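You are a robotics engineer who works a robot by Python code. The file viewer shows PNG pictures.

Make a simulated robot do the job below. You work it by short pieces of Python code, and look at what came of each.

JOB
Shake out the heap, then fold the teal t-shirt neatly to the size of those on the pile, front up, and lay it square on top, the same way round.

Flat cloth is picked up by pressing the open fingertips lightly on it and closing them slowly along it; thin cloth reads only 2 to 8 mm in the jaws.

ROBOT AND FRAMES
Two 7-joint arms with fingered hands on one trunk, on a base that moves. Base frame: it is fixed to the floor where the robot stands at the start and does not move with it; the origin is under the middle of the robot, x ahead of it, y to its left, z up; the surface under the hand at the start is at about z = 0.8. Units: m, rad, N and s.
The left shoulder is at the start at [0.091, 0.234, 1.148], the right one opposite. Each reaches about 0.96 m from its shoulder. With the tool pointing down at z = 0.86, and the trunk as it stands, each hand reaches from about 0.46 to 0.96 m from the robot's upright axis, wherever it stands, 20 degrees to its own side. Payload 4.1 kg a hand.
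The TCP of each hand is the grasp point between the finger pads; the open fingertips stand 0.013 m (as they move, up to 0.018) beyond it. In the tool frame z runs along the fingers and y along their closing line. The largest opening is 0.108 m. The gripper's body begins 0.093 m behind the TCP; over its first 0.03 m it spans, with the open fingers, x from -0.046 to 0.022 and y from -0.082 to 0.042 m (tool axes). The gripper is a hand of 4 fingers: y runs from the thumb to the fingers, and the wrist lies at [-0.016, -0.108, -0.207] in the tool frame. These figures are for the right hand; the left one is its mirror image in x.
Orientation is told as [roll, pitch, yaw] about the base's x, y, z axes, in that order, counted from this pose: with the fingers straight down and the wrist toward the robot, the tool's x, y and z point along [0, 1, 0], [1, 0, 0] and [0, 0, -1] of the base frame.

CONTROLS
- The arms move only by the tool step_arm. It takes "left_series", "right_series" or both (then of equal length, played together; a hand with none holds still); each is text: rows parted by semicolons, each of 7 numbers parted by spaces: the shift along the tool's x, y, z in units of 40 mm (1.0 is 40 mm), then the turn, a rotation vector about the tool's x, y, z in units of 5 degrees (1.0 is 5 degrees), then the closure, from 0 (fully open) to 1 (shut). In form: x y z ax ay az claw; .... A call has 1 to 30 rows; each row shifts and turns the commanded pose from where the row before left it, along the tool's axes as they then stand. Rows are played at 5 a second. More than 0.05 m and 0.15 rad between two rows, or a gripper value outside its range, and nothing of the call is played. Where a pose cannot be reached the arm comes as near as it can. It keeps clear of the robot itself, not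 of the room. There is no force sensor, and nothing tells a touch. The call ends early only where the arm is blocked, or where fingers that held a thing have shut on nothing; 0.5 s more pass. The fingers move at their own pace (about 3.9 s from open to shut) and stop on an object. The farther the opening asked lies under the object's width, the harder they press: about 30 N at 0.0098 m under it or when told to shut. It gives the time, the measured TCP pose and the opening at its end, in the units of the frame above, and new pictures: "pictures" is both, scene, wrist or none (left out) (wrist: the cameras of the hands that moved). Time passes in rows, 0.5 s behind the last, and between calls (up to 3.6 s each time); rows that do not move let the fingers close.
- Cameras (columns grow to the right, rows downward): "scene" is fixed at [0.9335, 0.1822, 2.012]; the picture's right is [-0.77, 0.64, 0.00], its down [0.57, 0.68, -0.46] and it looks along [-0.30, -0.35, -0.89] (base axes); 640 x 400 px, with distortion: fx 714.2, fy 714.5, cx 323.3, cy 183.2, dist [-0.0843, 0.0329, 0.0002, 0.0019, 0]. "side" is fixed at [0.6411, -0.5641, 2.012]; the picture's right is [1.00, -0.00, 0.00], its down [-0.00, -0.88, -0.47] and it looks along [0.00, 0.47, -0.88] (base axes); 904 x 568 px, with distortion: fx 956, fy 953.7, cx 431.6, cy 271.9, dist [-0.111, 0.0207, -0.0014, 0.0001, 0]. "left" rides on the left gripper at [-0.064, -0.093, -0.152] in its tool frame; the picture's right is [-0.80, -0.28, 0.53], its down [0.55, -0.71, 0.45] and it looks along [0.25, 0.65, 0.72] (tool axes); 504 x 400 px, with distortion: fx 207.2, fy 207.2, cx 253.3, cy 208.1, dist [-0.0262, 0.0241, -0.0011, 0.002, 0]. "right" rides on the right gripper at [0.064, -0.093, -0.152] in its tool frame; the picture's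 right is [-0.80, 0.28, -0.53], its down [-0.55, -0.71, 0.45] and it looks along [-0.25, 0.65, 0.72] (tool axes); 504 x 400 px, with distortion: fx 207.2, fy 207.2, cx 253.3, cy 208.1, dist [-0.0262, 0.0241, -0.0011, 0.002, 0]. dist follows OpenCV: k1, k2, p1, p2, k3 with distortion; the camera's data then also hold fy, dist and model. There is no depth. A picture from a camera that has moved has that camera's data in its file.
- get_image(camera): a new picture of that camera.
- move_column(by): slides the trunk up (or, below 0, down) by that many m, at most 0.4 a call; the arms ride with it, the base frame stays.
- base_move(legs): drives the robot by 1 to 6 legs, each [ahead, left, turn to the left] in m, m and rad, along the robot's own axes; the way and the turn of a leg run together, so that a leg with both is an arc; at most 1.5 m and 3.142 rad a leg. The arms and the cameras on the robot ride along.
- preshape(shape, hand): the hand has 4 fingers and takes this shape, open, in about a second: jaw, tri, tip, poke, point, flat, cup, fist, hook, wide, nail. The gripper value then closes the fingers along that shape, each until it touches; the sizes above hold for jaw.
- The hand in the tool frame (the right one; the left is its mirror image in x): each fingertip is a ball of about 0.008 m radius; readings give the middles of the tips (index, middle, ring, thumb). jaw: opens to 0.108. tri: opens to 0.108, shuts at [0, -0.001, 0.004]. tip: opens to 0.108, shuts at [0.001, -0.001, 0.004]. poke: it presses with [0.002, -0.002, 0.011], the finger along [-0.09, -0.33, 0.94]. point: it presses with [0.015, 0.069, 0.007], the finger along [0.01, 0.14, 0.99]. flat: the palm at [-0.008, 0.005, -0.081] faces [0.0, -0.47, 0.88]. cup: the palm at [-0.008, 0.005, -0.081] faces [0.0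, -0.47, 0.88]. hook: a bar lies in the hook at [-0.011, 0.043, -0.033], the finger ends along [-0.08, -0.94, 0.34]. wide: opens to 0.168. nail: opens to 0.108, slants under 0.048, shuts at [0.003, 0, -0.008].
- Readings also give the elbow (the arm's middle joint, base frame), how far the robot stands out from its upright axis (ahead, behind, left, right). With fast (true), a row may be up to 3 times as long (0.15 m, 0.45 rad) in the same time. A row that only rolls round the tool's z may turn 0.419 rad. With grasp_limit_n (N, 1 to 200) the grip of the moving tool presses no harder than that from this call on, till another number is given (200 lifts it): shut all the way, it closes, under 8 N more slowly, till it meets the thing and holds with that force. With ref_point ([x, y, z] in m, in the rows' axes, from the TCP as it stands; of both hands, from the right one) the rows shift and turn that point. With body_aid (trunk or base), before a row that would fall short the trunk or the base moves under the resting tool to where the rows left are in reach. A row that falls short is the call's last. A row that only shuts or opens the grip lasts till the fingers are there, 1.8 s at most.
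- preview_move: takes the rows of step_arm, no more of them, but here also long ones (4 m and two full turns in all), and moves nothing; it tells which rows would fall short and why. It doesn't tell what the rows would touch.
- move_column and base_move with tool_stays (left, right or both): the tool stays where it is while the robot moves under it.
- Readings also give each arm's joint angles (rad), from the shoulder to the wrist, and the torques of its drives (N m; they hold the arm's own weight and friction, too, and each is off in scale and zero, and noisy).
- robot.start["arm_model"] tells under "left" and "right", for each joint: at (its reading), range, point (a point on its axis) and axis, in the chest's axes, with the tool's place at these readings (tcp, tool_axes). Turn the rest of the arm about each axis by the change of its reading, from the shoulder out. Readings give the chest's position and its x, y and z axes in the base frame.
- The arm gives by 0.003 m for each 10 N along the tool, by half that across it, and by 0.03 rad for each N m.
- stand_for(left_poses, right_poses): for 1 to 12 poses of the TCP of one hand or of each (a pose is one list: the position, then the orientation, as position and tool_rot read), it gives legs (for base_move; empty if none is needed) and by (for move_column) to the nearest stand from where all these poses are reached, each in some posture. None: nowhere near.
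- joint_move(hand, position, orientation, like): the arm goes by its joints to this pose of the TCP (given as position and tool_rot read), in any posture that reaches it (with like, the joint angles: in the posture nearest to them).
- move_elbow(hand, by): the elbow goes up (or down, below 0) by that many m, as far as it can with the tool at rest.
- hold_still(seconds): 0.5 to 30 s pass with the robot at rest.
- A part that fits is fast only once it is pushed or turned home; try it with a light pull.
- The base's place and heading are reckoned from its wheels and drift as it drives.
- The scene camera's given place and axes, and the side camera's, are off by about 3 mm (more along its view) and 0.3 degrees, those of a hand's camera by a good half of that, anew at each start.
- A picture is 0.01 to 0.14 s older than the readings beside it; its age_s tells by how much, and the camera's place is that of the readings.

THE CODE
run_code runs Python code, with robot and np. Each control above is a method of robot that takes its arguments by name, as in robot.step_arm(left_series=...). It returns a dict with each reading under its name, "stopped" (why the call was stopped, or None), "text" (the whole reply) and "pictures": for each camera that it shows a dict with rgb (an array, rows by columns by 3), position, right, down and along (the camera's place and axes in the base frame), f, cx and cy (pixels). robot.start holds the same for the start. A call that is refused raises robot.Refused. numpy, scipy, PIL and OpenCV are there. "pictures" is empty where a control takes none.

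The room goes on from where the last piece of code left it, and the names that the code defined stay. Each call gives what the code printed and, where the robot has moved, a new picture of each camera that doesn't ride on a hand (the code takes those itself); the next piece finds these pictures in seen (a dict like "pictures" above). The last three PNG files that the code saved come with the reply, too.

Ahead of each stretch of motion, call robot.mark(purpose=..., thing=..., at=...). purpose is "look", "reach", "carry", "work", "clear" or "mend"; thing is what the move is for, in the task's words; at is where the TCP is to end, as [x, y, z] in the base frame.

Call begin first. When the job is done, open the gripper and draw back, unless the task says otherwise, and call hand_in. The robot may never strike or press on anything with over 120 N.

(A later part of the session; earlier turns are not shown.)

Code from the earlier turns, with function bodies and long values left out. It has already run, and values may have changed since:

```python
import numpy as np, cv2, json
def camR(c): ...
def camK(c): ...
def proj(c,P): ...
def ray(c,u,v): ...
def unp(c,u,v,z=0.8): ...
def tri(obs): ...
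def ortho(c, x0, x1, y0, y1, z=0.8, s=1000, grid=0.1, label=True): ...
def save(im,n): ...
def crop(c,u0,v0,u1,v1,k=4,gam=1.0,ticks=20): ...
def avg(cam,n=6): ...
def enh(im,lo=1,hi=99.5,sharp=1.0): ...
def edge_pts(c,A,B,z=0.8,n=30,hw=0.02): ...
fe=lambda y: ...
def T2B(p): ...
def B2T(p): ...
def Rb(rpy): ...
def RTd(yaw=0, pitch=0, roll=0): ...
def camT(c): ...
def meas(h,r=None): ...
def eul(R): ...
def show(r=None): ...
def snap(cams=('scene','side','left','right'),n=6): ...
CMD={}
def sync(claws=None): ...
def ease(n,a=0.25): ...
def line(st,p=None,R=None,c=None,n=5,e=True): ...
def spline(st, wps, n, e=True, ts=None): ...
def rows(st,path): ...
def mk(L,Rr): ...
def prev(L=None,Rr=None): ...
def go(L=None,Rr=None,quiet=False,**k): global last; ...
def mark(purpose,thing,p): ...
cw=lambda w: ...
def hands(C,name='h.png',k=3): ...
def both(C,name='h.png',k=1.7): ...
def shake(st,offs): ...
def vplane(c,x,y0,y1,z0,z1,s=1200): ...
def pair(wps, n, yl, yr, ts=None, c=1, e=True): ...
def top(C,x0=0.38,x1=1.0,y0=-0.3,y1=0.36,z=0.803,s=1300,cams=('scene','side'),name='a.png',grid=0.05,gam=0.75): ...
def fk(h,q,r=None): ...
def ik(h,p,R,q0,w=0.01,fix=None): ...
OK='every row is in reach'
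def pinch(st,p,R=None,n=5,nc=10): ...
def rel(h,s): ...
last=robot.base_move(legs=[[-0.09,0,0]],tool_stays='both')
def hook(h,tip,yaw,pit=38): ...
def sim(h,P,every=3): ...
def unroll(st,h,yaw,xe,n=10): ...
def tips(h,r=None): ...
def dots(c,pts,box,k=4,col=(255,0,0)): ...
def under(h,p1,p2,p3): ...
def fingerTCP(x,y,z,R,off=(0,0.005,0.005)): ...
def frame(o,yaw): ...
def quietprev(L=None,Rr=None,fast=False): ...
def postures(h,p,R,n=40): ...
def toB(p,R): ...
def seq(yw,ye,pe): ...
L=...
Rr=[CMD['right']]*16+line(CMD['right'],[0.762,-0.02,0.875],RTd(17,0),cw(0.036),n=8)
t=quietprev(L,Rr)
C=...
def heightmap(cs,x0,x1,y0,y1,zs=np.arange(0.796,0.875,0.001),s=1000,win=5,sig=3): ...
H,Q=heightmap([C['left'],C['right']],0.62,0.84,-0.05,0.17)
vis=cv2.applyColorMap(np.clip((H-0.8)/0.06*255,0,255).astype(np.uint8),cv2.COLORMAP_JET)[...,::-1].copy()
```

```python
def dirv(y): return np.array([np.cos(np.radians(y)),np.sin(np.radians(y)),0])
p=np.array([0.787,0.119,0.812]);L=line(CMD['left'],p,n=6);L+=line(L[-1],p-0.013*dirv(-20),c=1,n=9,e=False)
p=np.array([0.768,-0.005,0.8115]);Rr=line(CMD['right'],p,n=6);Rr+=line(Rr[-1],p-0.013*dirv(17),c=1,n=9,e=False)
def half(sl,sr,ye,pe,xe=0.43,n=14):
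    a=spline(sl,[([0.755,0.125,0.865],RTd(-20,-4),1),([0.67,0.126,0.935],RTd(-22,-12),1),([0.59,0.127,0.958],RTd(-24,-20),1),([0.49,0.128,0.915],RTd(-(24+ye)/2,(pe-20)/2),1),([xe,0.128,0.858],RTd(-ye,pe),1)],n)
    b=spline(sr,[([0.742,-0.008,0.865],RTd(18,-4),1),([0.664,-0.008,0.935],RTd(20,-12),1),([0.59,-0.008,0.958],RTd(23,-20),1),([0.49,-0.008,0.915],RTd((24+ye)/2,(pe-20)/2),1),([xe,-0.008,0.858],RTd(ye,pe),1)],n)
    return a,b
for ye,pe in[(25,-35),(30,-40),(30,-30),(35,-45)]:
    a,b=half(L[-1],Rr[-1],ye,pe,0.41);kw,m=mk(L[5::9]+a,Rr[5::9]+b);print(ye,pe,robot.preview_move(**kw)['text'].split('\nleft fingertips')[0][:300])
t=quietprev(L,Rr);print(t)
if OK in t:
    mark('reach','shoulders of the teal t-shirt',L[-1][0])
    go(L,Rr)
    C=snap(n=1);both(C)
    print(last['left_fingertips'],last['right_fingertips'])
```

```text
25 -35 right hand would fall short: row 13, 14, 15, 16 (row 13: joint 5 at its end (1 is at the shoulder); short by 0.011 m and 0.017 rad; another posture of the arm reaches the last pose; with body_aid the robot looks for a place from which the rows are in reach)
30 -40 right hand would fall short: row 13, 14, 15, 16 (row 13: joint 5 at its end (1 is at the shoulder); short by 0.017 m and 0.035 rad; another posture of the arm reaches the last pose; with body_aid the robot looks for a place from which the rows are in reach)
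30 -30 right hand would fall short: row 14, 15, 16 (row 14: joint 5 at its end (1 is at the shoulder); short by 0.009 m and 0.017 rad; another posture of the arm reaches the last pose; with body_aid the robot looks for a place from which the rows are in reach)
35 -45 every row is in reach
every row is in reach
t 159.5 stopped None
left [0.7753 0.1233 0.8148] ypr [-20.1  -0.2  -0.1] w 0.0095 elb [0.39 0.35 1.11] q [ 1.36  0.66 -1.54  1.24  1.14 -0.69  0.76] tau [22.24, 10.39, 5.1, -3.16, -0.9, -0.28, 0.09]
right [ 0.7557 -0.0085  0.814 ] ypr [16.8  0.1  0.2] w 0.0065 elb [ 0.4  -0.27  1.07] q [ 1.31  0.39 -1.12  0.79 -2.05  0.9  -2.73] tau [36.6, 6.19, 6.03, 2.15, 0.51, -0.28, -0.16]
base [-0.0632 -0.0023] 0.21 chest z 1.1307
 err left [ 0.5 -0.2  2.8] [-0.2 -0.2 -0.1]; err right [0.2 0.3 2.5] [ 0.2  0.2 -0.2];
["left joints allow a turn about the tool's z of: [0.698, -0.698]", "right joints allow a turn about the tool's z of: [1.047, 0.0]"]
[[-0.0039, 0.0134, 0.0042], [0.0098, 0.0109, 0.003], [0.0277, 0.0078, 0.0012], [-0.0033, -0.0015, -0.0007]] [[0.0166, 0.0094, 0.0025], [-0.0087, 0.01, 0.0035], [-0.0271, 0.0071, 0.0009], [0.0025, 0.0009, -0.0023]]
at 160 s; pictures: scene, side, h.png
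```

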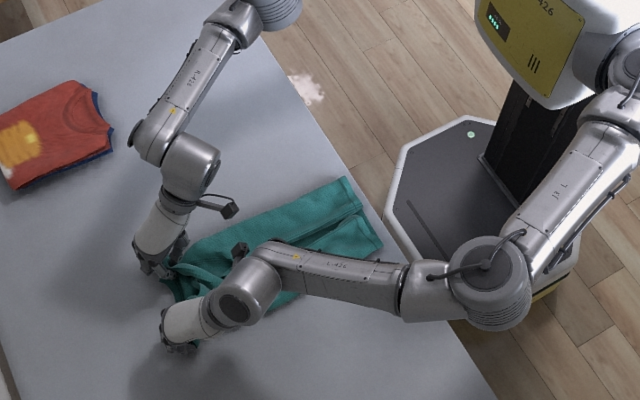

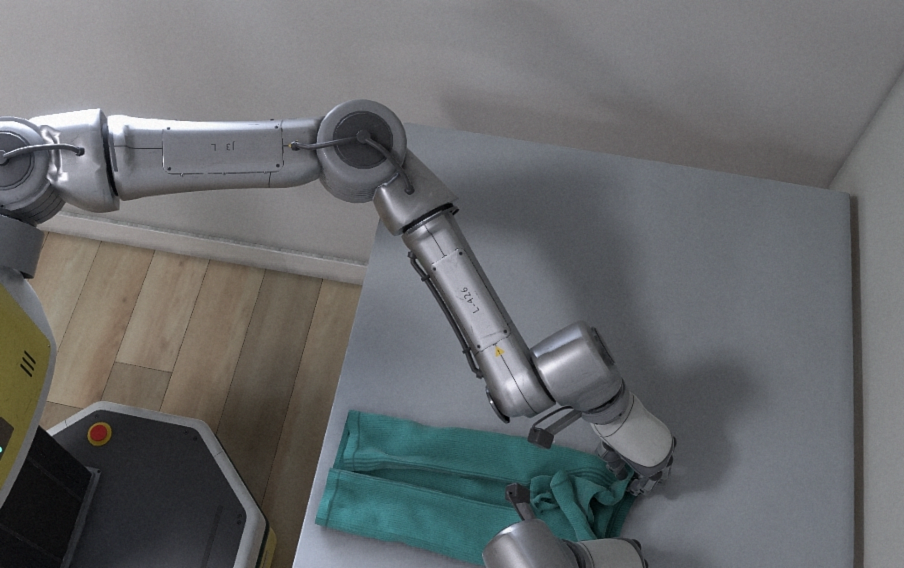

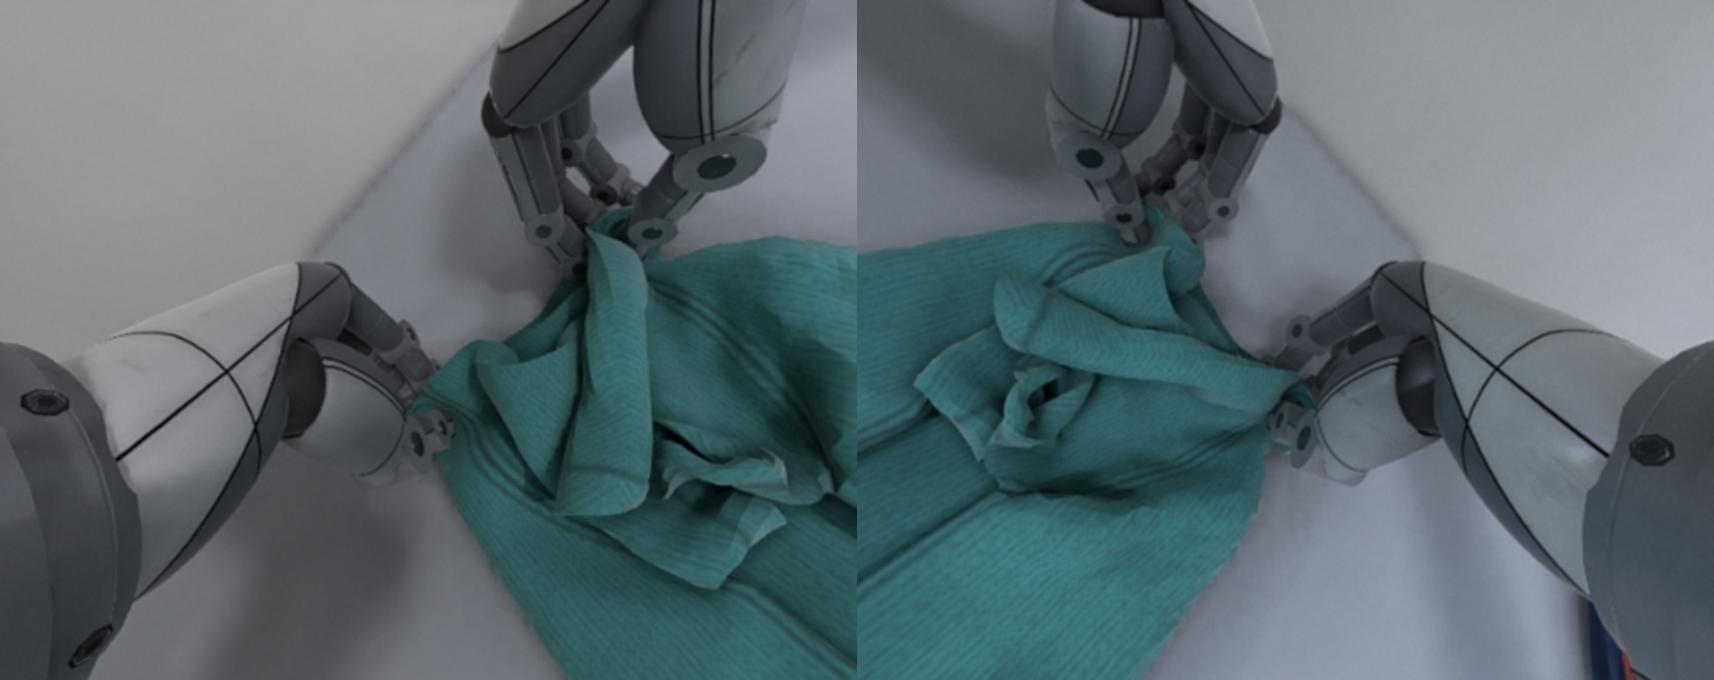

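```python
L=spline(CMD['left'],[([0.757,0.125,0.865],RTd(-20,-4),1),([0.68,0.127,0.93],RTd(-21,-12),1),([0.60,0.128,0.952],RTd(-24,-20),1),([0.52,0.129,0.92],RTd(-27,-30),1),([0.462,0.129,0.878],RTd(-30,-38),1)],22)
Rr=spline(CMD['right'],[([0.744,-0.008,0.865],RTd(18,-4),1),([0.674,-0.008,0.93],RTd(21,-12),1),([0.60,-0.008,0.952],RTd(25,-20),1),([0.52,-0.008,0.92],RTd(31,-30),1),([0.462,-0.008,0.878],RTd(35,-38),1)],22)
t=quietprev(L,Rr);print(t)
if OK in t:
    mark('work','fold the teal t-shirt in half',L[-1][0])
    go(L,Rr)
    C=snap(n=3);both(C);top(C,x0=0.32,x1=0.76,y0=-0.15,y1=0.27,z=0.82,s=2000)
```

```text
every row is in reach
t 165.9 stopped None
left [0.4621 0.1312 0.8775] ypr [-30.3 -37.8   0.2] w 0.0022 elb [0.17 0.56 1.  ] q [ 0.55  1.18 -1.22  2.35 -0.54 -0.77  1.61] tau [12.32, 13.69, 6.34, 4.33, -1.02, -0.22, 0.23]
right [ 0.4622 -0.0079  0.879 ] ypr [ 34.9 -37.8  -0. ] w 0.0006 elb [ 0.19 -0.44  0.85] q [ 0.41  0.61 -0.56  2.32 -2.86  0.97 -2.6 ] tau [18.28, 4.26, 4.82, 6.96, 0.04, -0.87, 0.04]
base [-0.0631 -0.0023] 0.21 chest z 1.1311
 err left [ 0.1  2.2 -0.5] [ 0.2  0.1 -0.1]; err right [0.2 0.1 1. ] [-0.1  0.2 -0.1];
["left joints allow a turn about the tool's z of: [5.585, -1.396]", "right joints allow a turn about the tool's z of: [0.0, -2.269]"]
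at 166 s; pictures: scene, side, h.png, a.png
```

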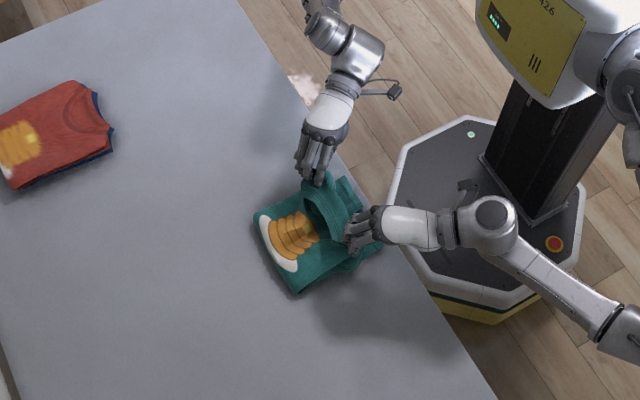

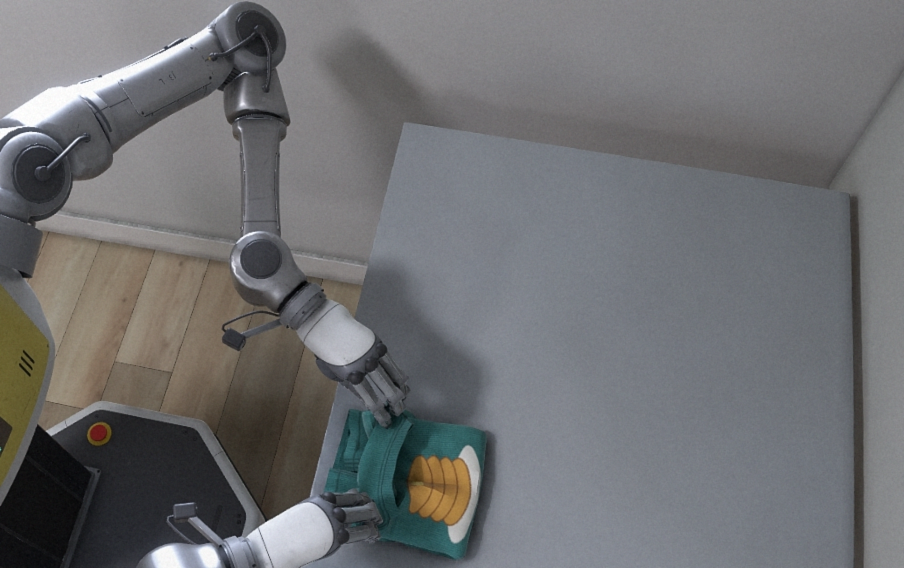

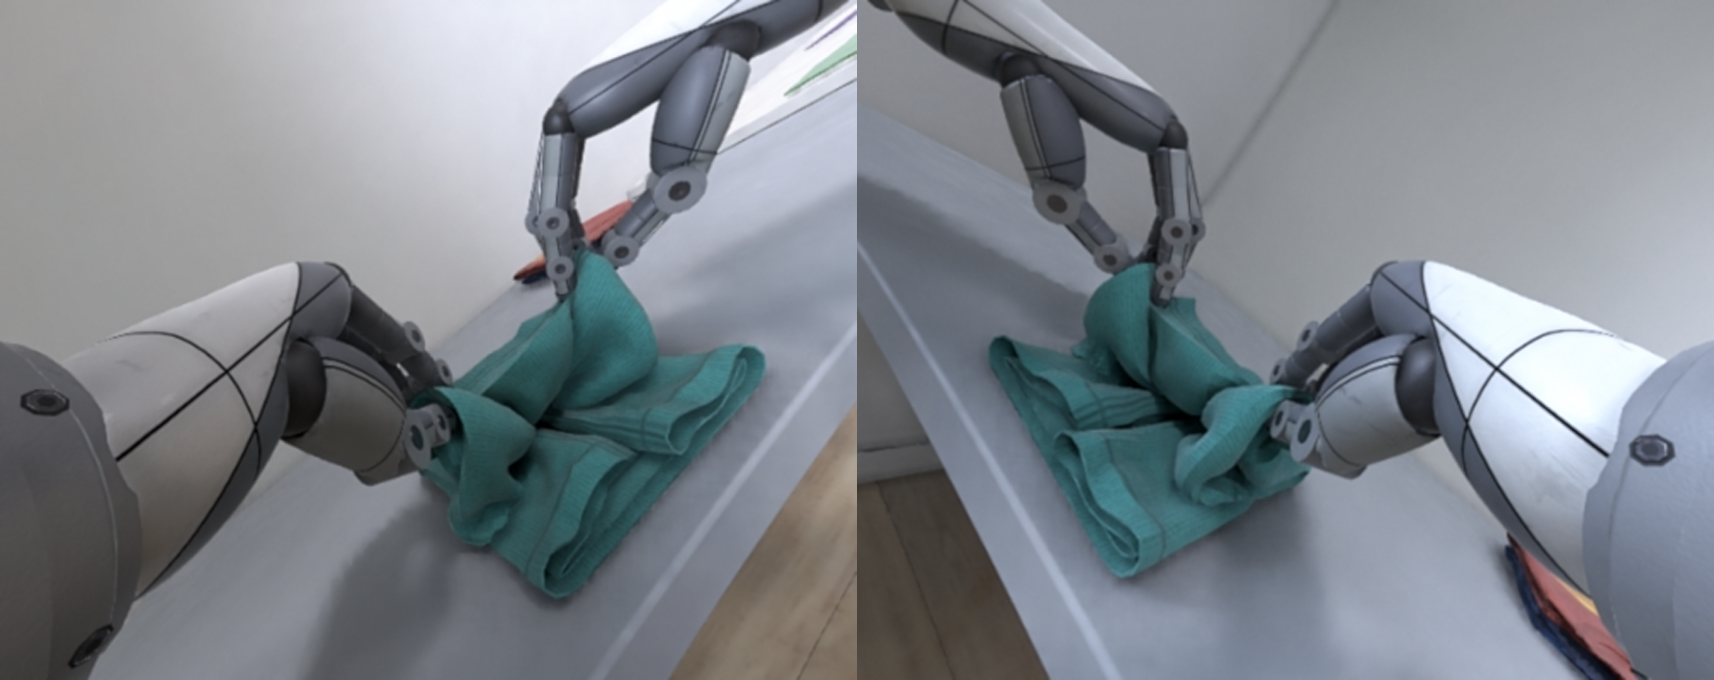

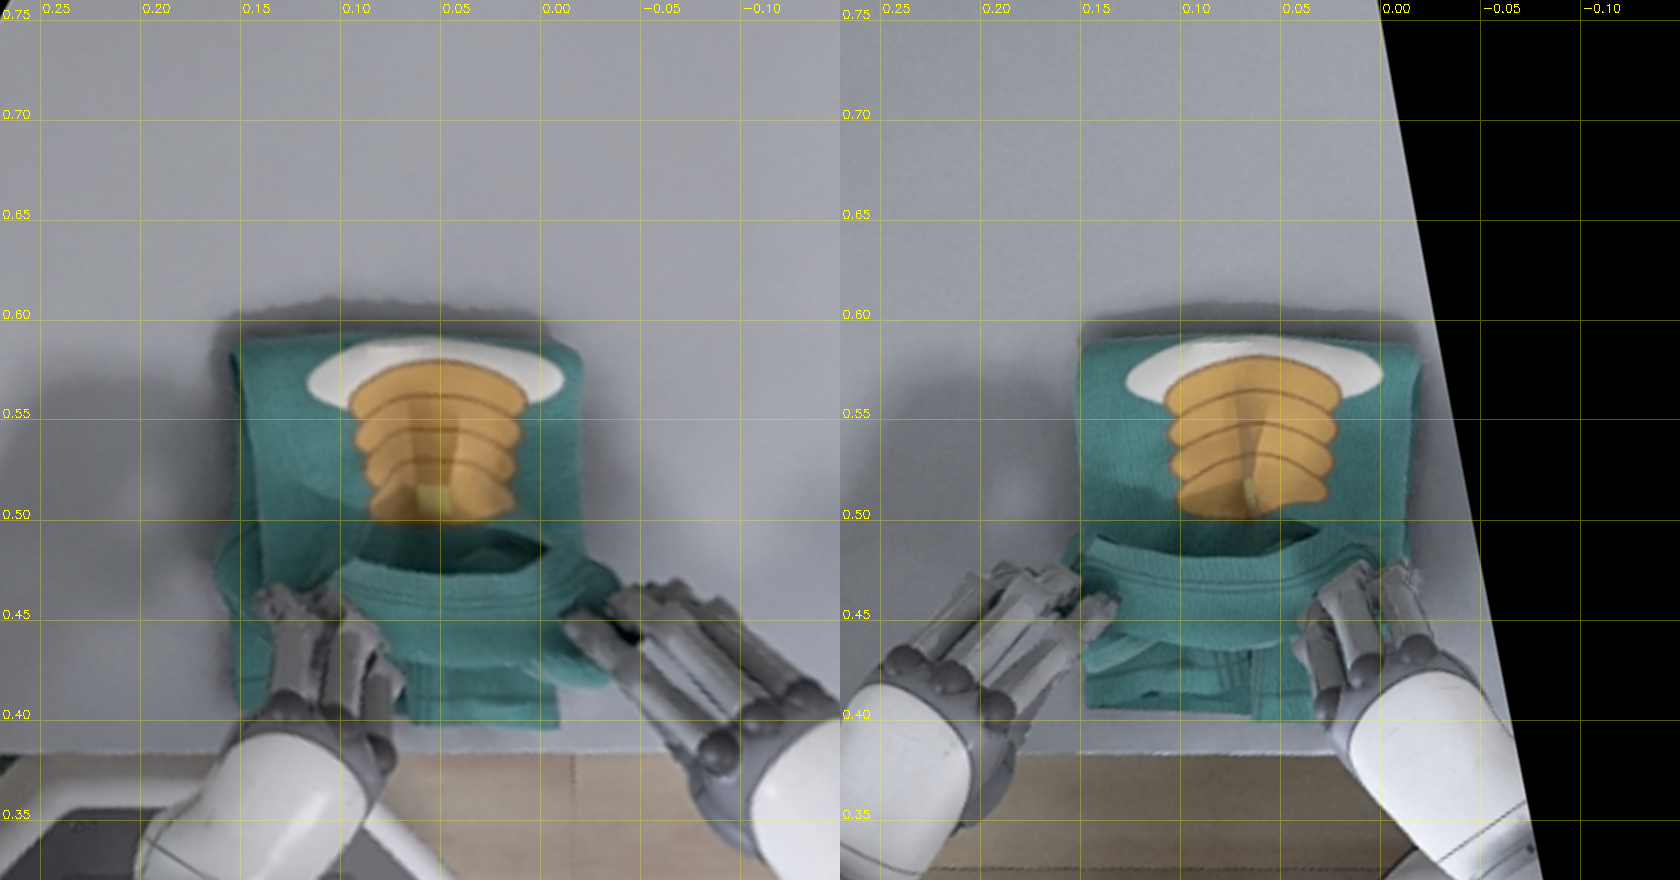

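```python
C=snap(n=12)
save(enh(crop(C['left'],220,130,460,365,5,0.7,10)),'a.png')
save(enh(crop(C['right'],65,130,290,350,5,0.7,10)),'b.png')
save(np.hstack([enh(crop(C['scene'],245,160,395,300,6,0.7,10)),enh(crop(C['side'],315,400,495,568,5,0.7,10))]),'c.png')
```

```text
at 166 s; pictures: a.png, b.png, c.png
```

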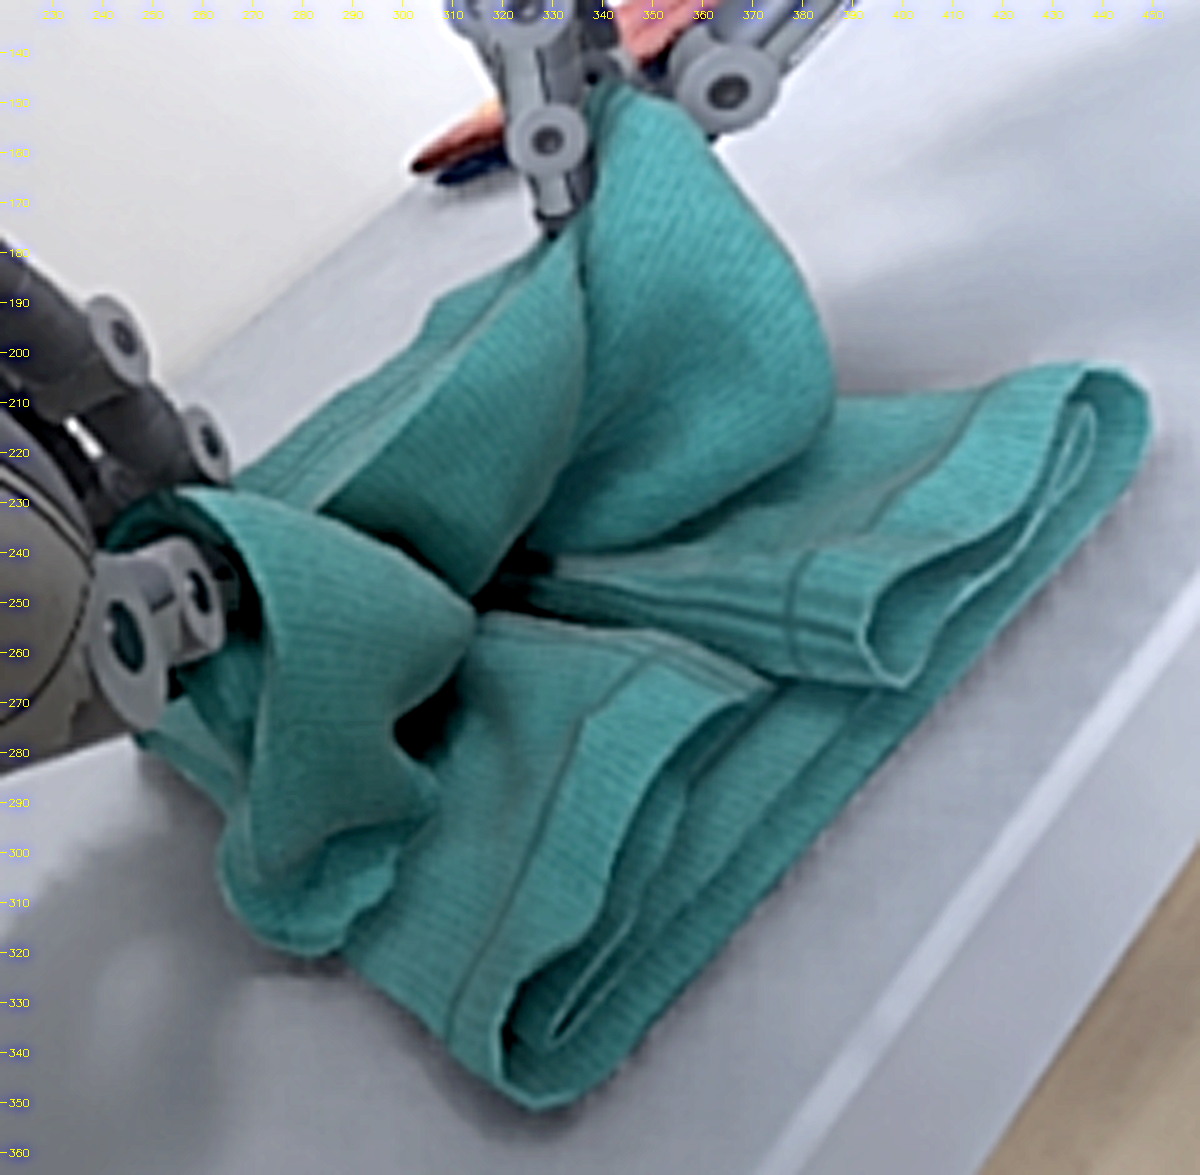

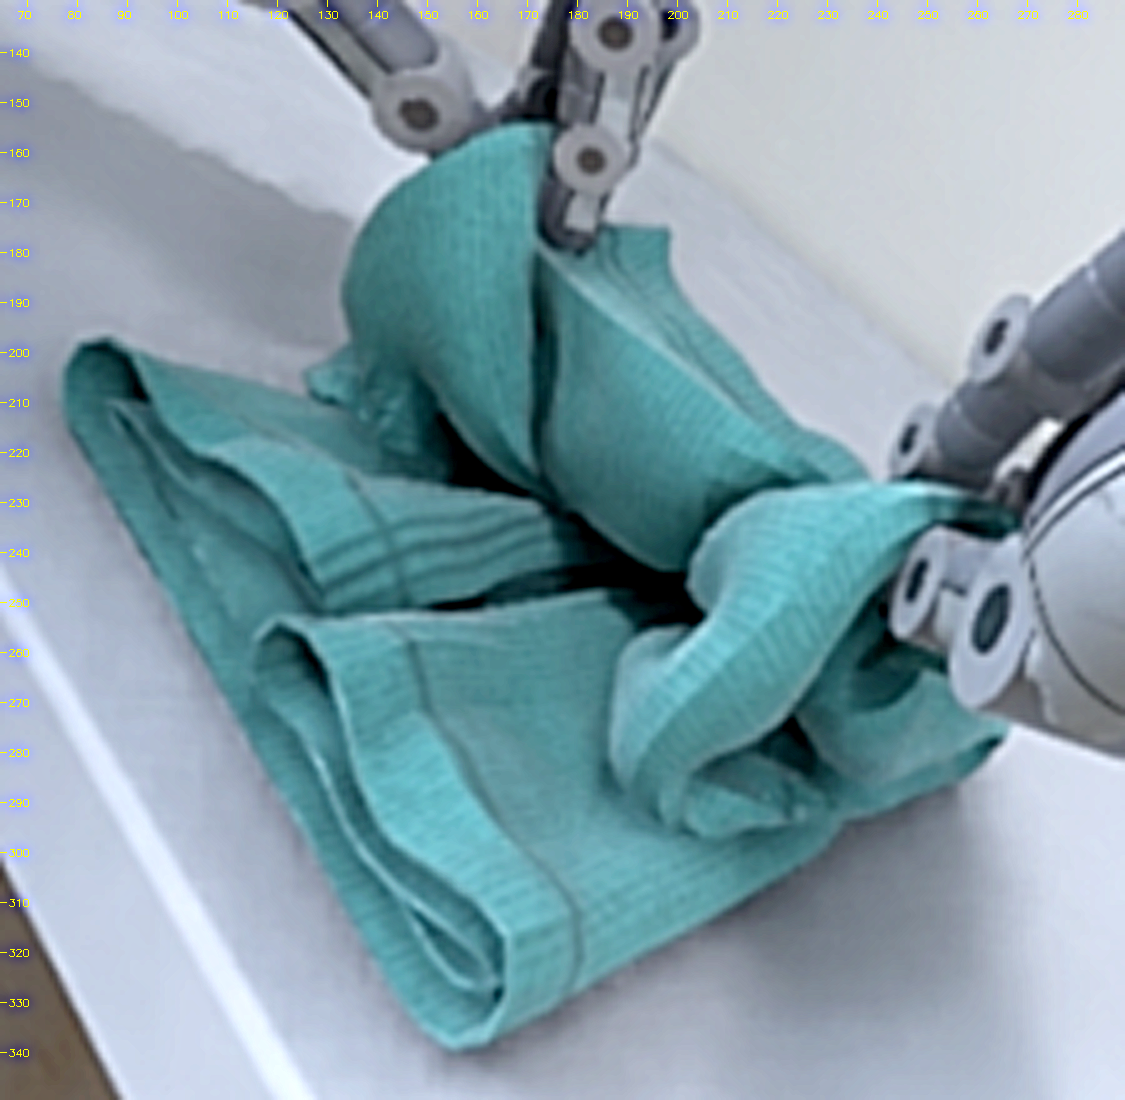

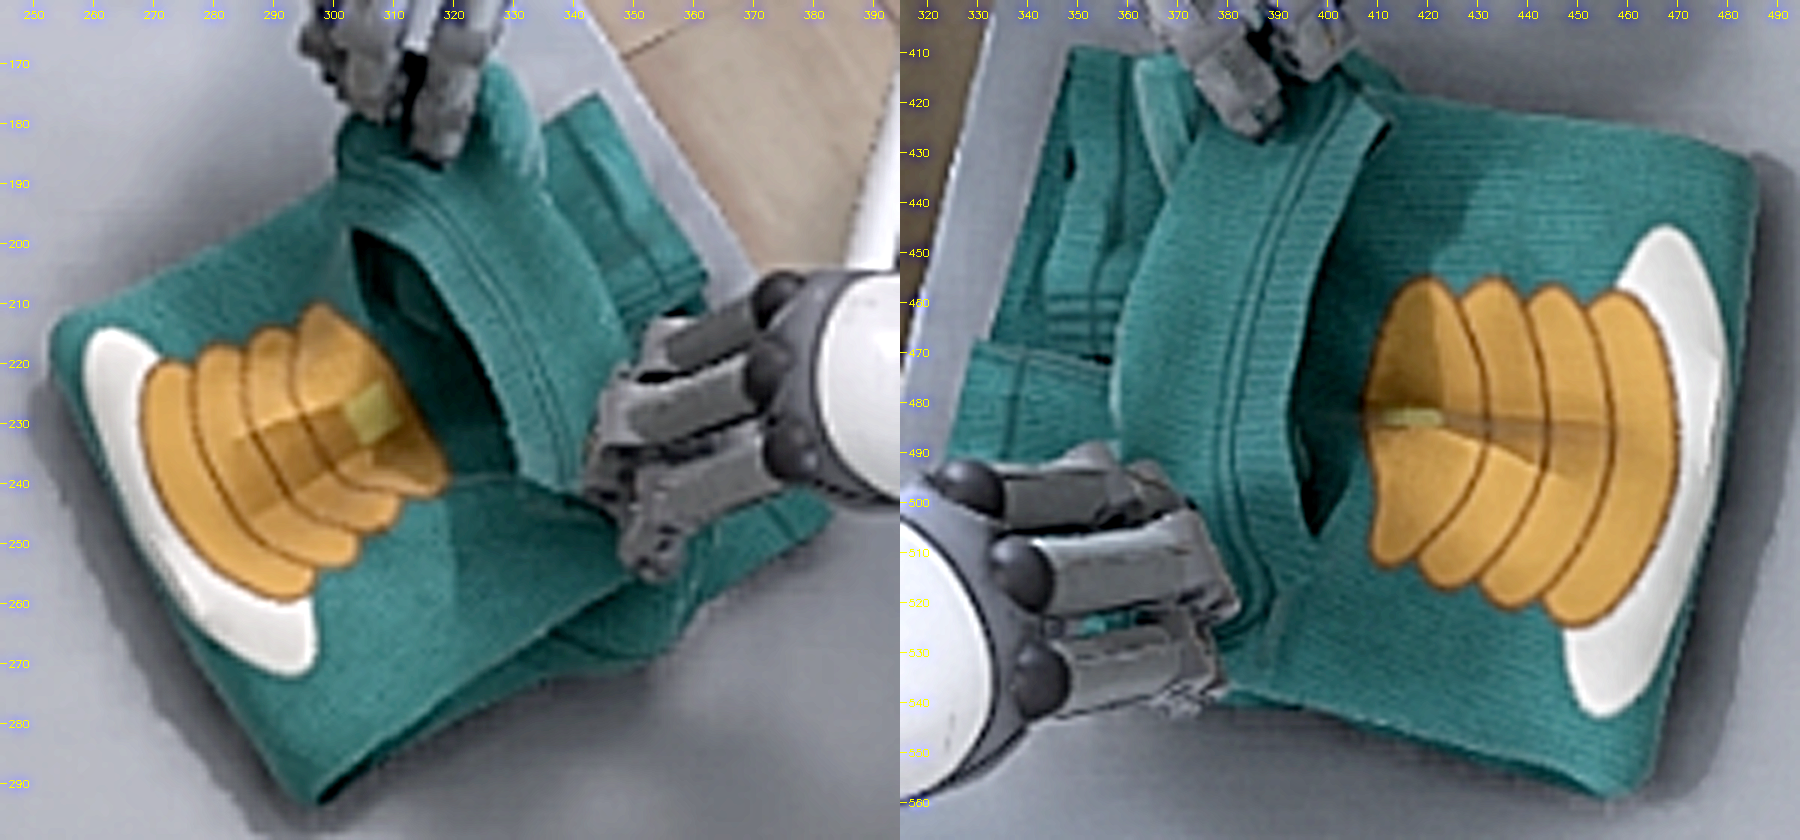

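```python
for yr,pe in[(37,-45),(40,-45),(43,-45)]:
    L=line(CMD['left'],[0.425,0.141,0.868],RTd(-32,-45),n=7)
    Rr=line(CMD['right'],[0.425,-0.018,0.868],RTd(yr,pe),n=7)
    t=quietprev(L,Rr);print(yr,t)
    if OK in t: break
if OK in t:
    mark('work','fold the teal t-shirt in half',L[-1][0])
    go(L,Rr)
    C=snap(n=6);both(C);top(C,x0=0.32,x1=0.68,y0=-0.15,y1=0.27,z=0.82,s=2000)
```

```text
37 every row is in reach
t 167.8 stopped None
left [0.4251 0.1431 0.8681] ypr [-31.9 -45.1  -0.1] w 0.0018 elb [0.11 0.58 0.98] q [ 0.3   1.19 -1.07  2.31 -0.92 -0.63  1.81] tau [10.25, 14.8, 6.88, 3.84, -0.53, -1.04, 0.04]
right [ 0.4246 -0.0169  0.8696] ypr [ 36.9 -45.    0.2] w 0.0 elb [ 0.1  -0.43  0.81] q [ 0.17  0.56 -0.47  2.37 -2.86  0.74 -2.79] tau [12.04, 5.02, 4.71, 7.03, -0.17, -0.66, -0.11]
base [-0.0631 -0.0023] 0.21 chest z 1.1309
 err left [0.1 2.1 0.1] [-0.1 -0.   0. ]; err right [-0.4  1.1  1.6] [ 0.1  0.1 -0. ];
["left joints allow a turn about the tool's z of: [5.411, -1.92]", "right joints allow a turn about the tool's z of: [0.175, -1.92]"]
at 168 s; pictures: scene, side, h.png, a.png
```

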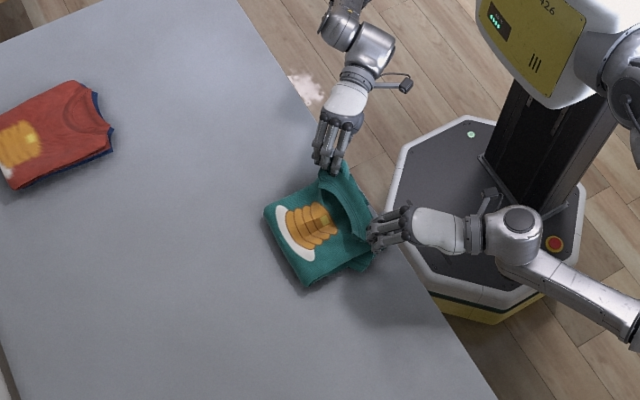

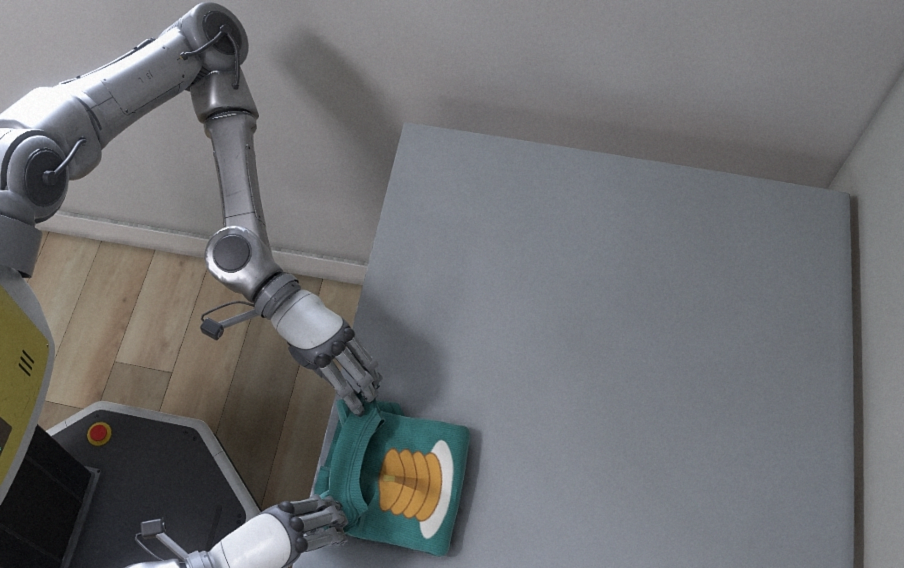

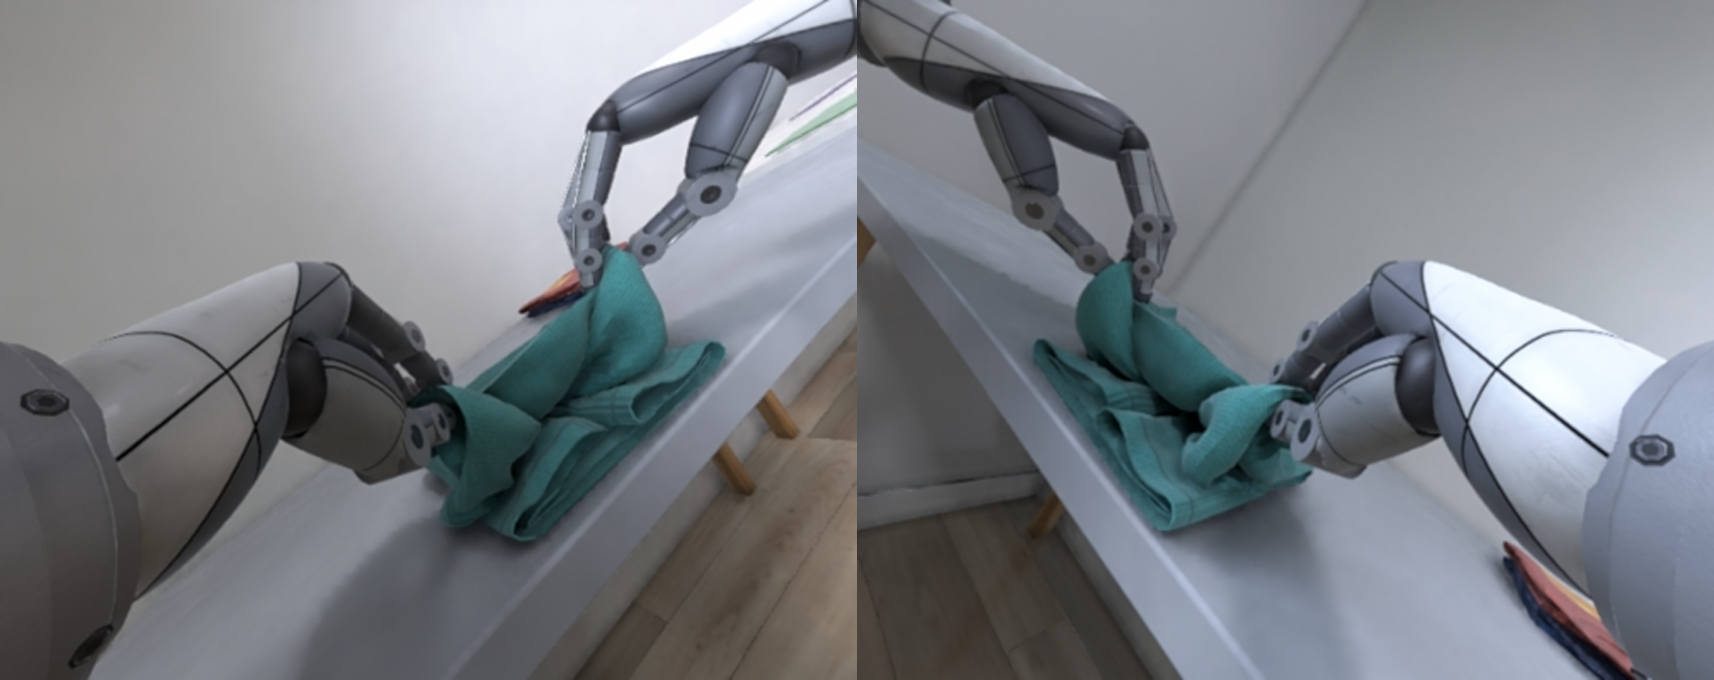

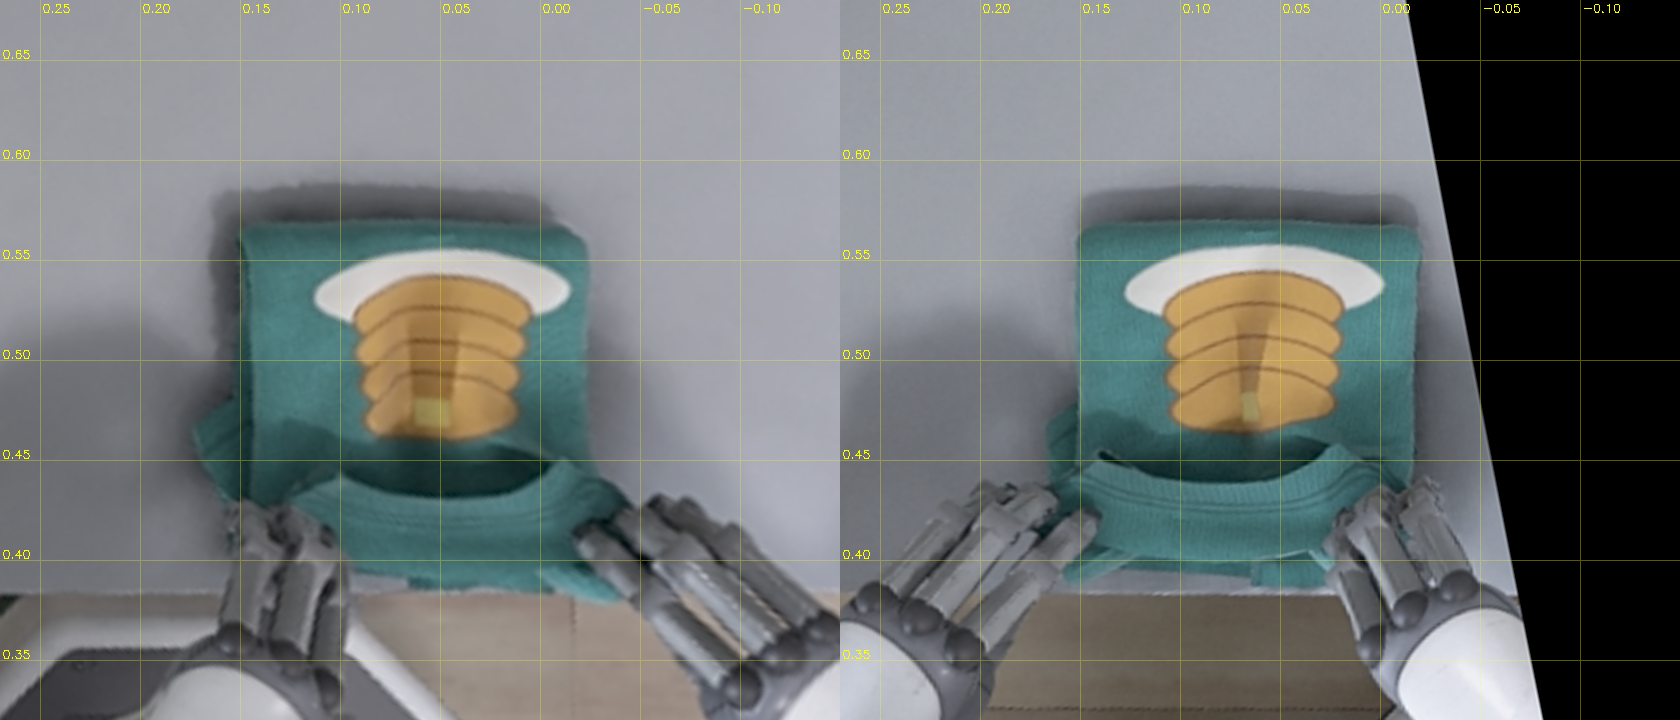

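```python
L=spline(CMD['left'],[([0.48,0.14,0.93],RTd(-29,-35),1),([0.55,0.139,0.972],RTd(-25,-22),1),([0.61,0.138,0.98],RTd(-22,-12),1)],12)
Rr=spline(CMD['right'],[([0.48,-0.016,0.93],RTd(35,-35),1),([0.55,-0.014,0.972],RTd(29,-22),1),([0.61,-0.013,0.98],RTd(22,-12),1)],12)
t=quietprev(L,Rr);print(t)
if OK in t:
    mark('mend','sleeves of the teal t-shirt',L[-1][0])
    go(L,Rr)
    C=snap(n=3);both(C);top(C,x0=0.32,x1=0.76,y0=-0.15,y1=0.27,z=0.815,s=2000)
```

```text
every row is in reach
t 170.8 stopped None
left [0.6097 0.1398 0.9801] ypr [-22.3 -12.1  -0.3] w 0.0014 elb [0.3  0.5  1.18] q [ 1.36  1.17 -1.39  2.14  0.75 -0.92  1.23] tau [18.53, 11.09, 8.5, -2.18, -1.56, -0.52, 0.02]
right [ 0.6097 -0.012   0.981 ] ypr [ 22.2 -12.1  -0.1] w 0.0 elb [ 0.37 -0.37  1.02] q [ 1.08  0.56 -0.57  1.76 -2.44  1.46 -2.54] tau [31.1, 7.31, 7.11, 3.93, -0.22, -0.33, -0.06]
base [-0.0631 -0.0023] 0.21 chest z 1.1307
 err left [-0.3  1.8  0.1] [-0.3  0.  -0.3]; err right [-0.3  1.   1. ] [-0.1 -0.1  0.1];
["left joints allow a turn about the tool's z of: [0.524, -1.92]", "right joints allow a turn about the tool's z of: [5.585, -0.349]"]
at 171 s; pictures: scene, side, h.png, a.png
```

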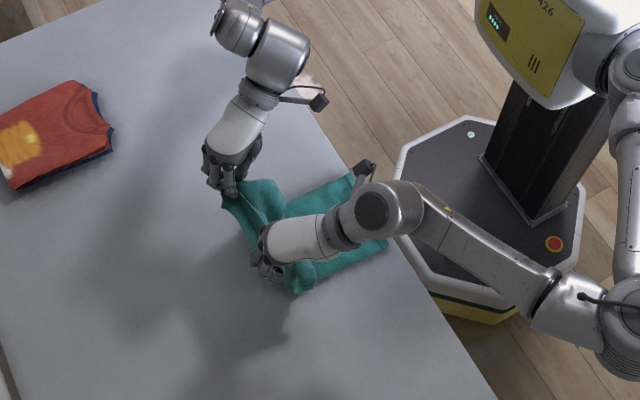

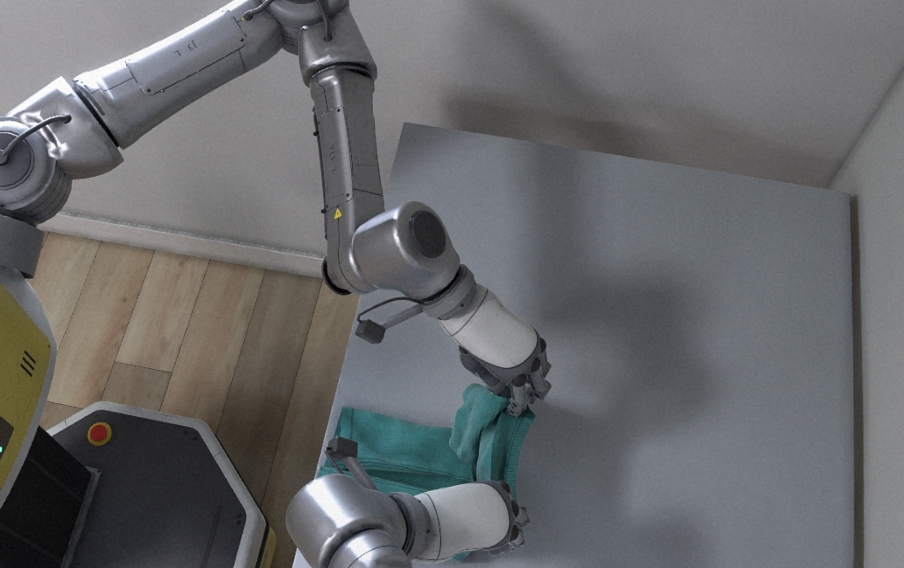

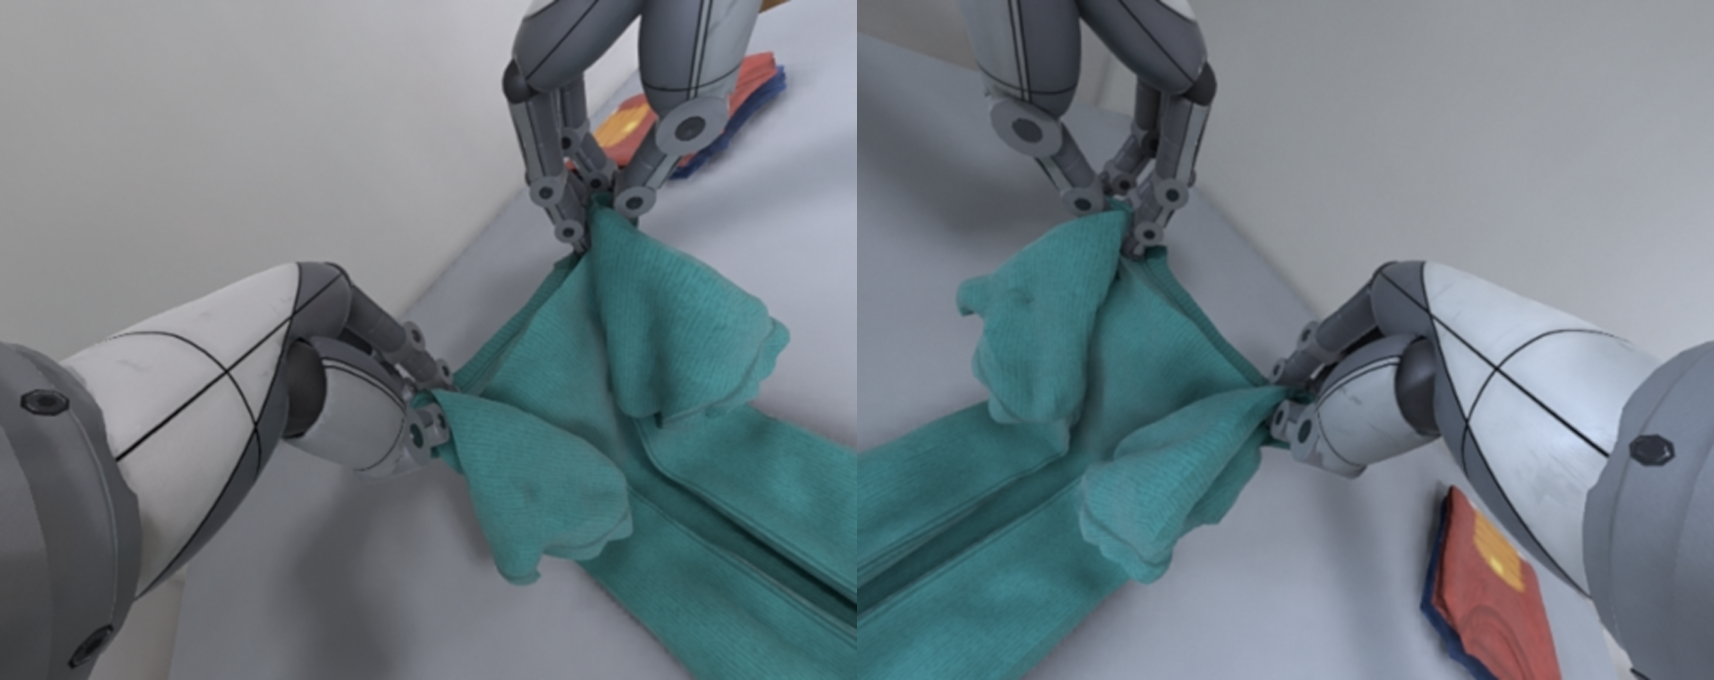

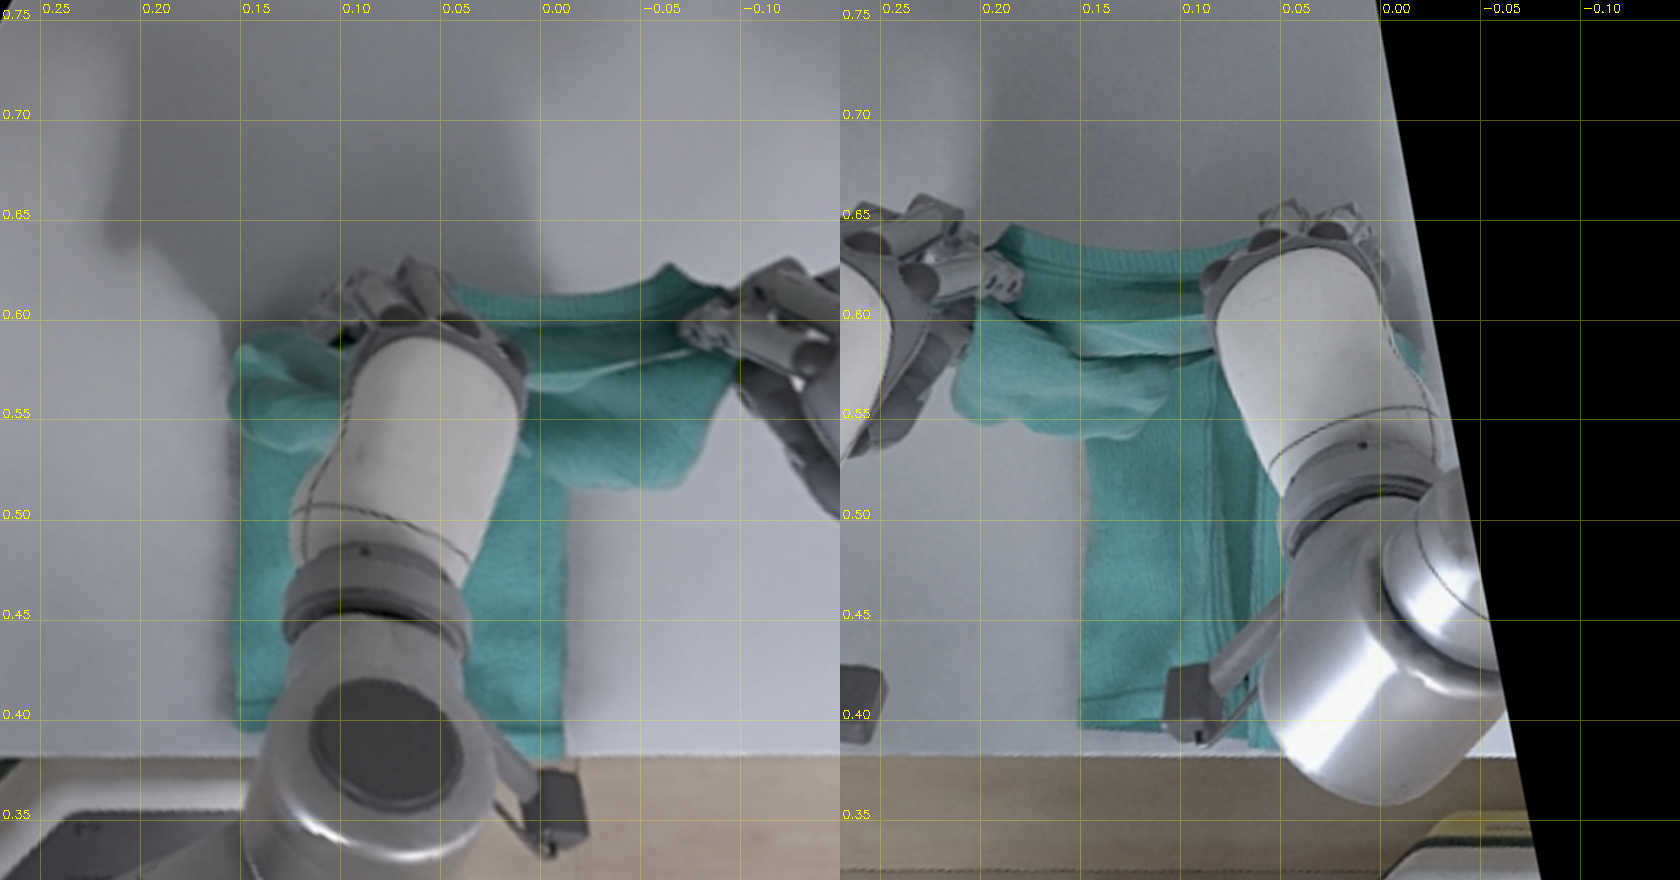

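```python
import inspect
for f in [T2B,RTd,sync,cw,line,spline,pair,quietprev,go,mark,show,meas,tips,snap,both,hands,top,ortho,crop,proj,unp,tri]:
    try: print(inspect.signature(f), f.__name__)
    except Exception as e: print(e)
C=snap(['scene','side','left','right'],1)
print(C.keys())
```

```text
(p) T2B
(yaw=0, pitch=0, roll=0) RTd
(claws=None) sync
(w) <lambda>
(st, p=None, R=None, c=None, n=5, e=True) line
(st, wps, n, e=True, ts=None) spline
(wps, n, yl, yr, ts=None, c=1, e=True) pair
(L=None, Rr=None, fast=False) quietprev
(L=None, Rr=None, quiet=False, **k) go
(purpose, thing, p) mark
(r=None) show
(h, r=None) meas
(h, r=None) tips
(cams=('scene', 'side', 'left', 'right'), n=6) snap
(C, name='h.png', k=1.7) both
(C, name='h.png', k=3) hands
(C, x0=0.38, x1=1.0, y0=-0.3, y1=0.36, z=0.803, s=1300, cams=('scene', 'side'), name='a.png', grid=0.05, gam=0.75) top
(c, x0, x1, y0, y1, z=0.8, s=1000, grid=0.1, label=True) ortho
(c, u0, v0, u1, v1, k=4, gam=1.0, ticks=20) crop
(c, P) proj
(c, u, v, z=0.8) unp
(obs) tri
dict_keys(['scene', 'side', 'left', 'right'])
at 172 s; pictures: none, as the robot has not moved
```

```python
C=snap(['scene','side','left','right'],6)
from PIL import Image
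Image.fromarray(np.clip(C['scene']['rgb'],0,255).astype(np.uint8)).resize((1280,800),Image.LANCZOS).save('s1.png')
Image.fromarray(np.clip(C['side']['rgb'],0,255).astype(np.uint8)).resize((1356,852),Image.LANCZOS).save('s2.png')
both(C)
```

```text
at 172 s; pictures: s1.png, s2.png, h.png
```

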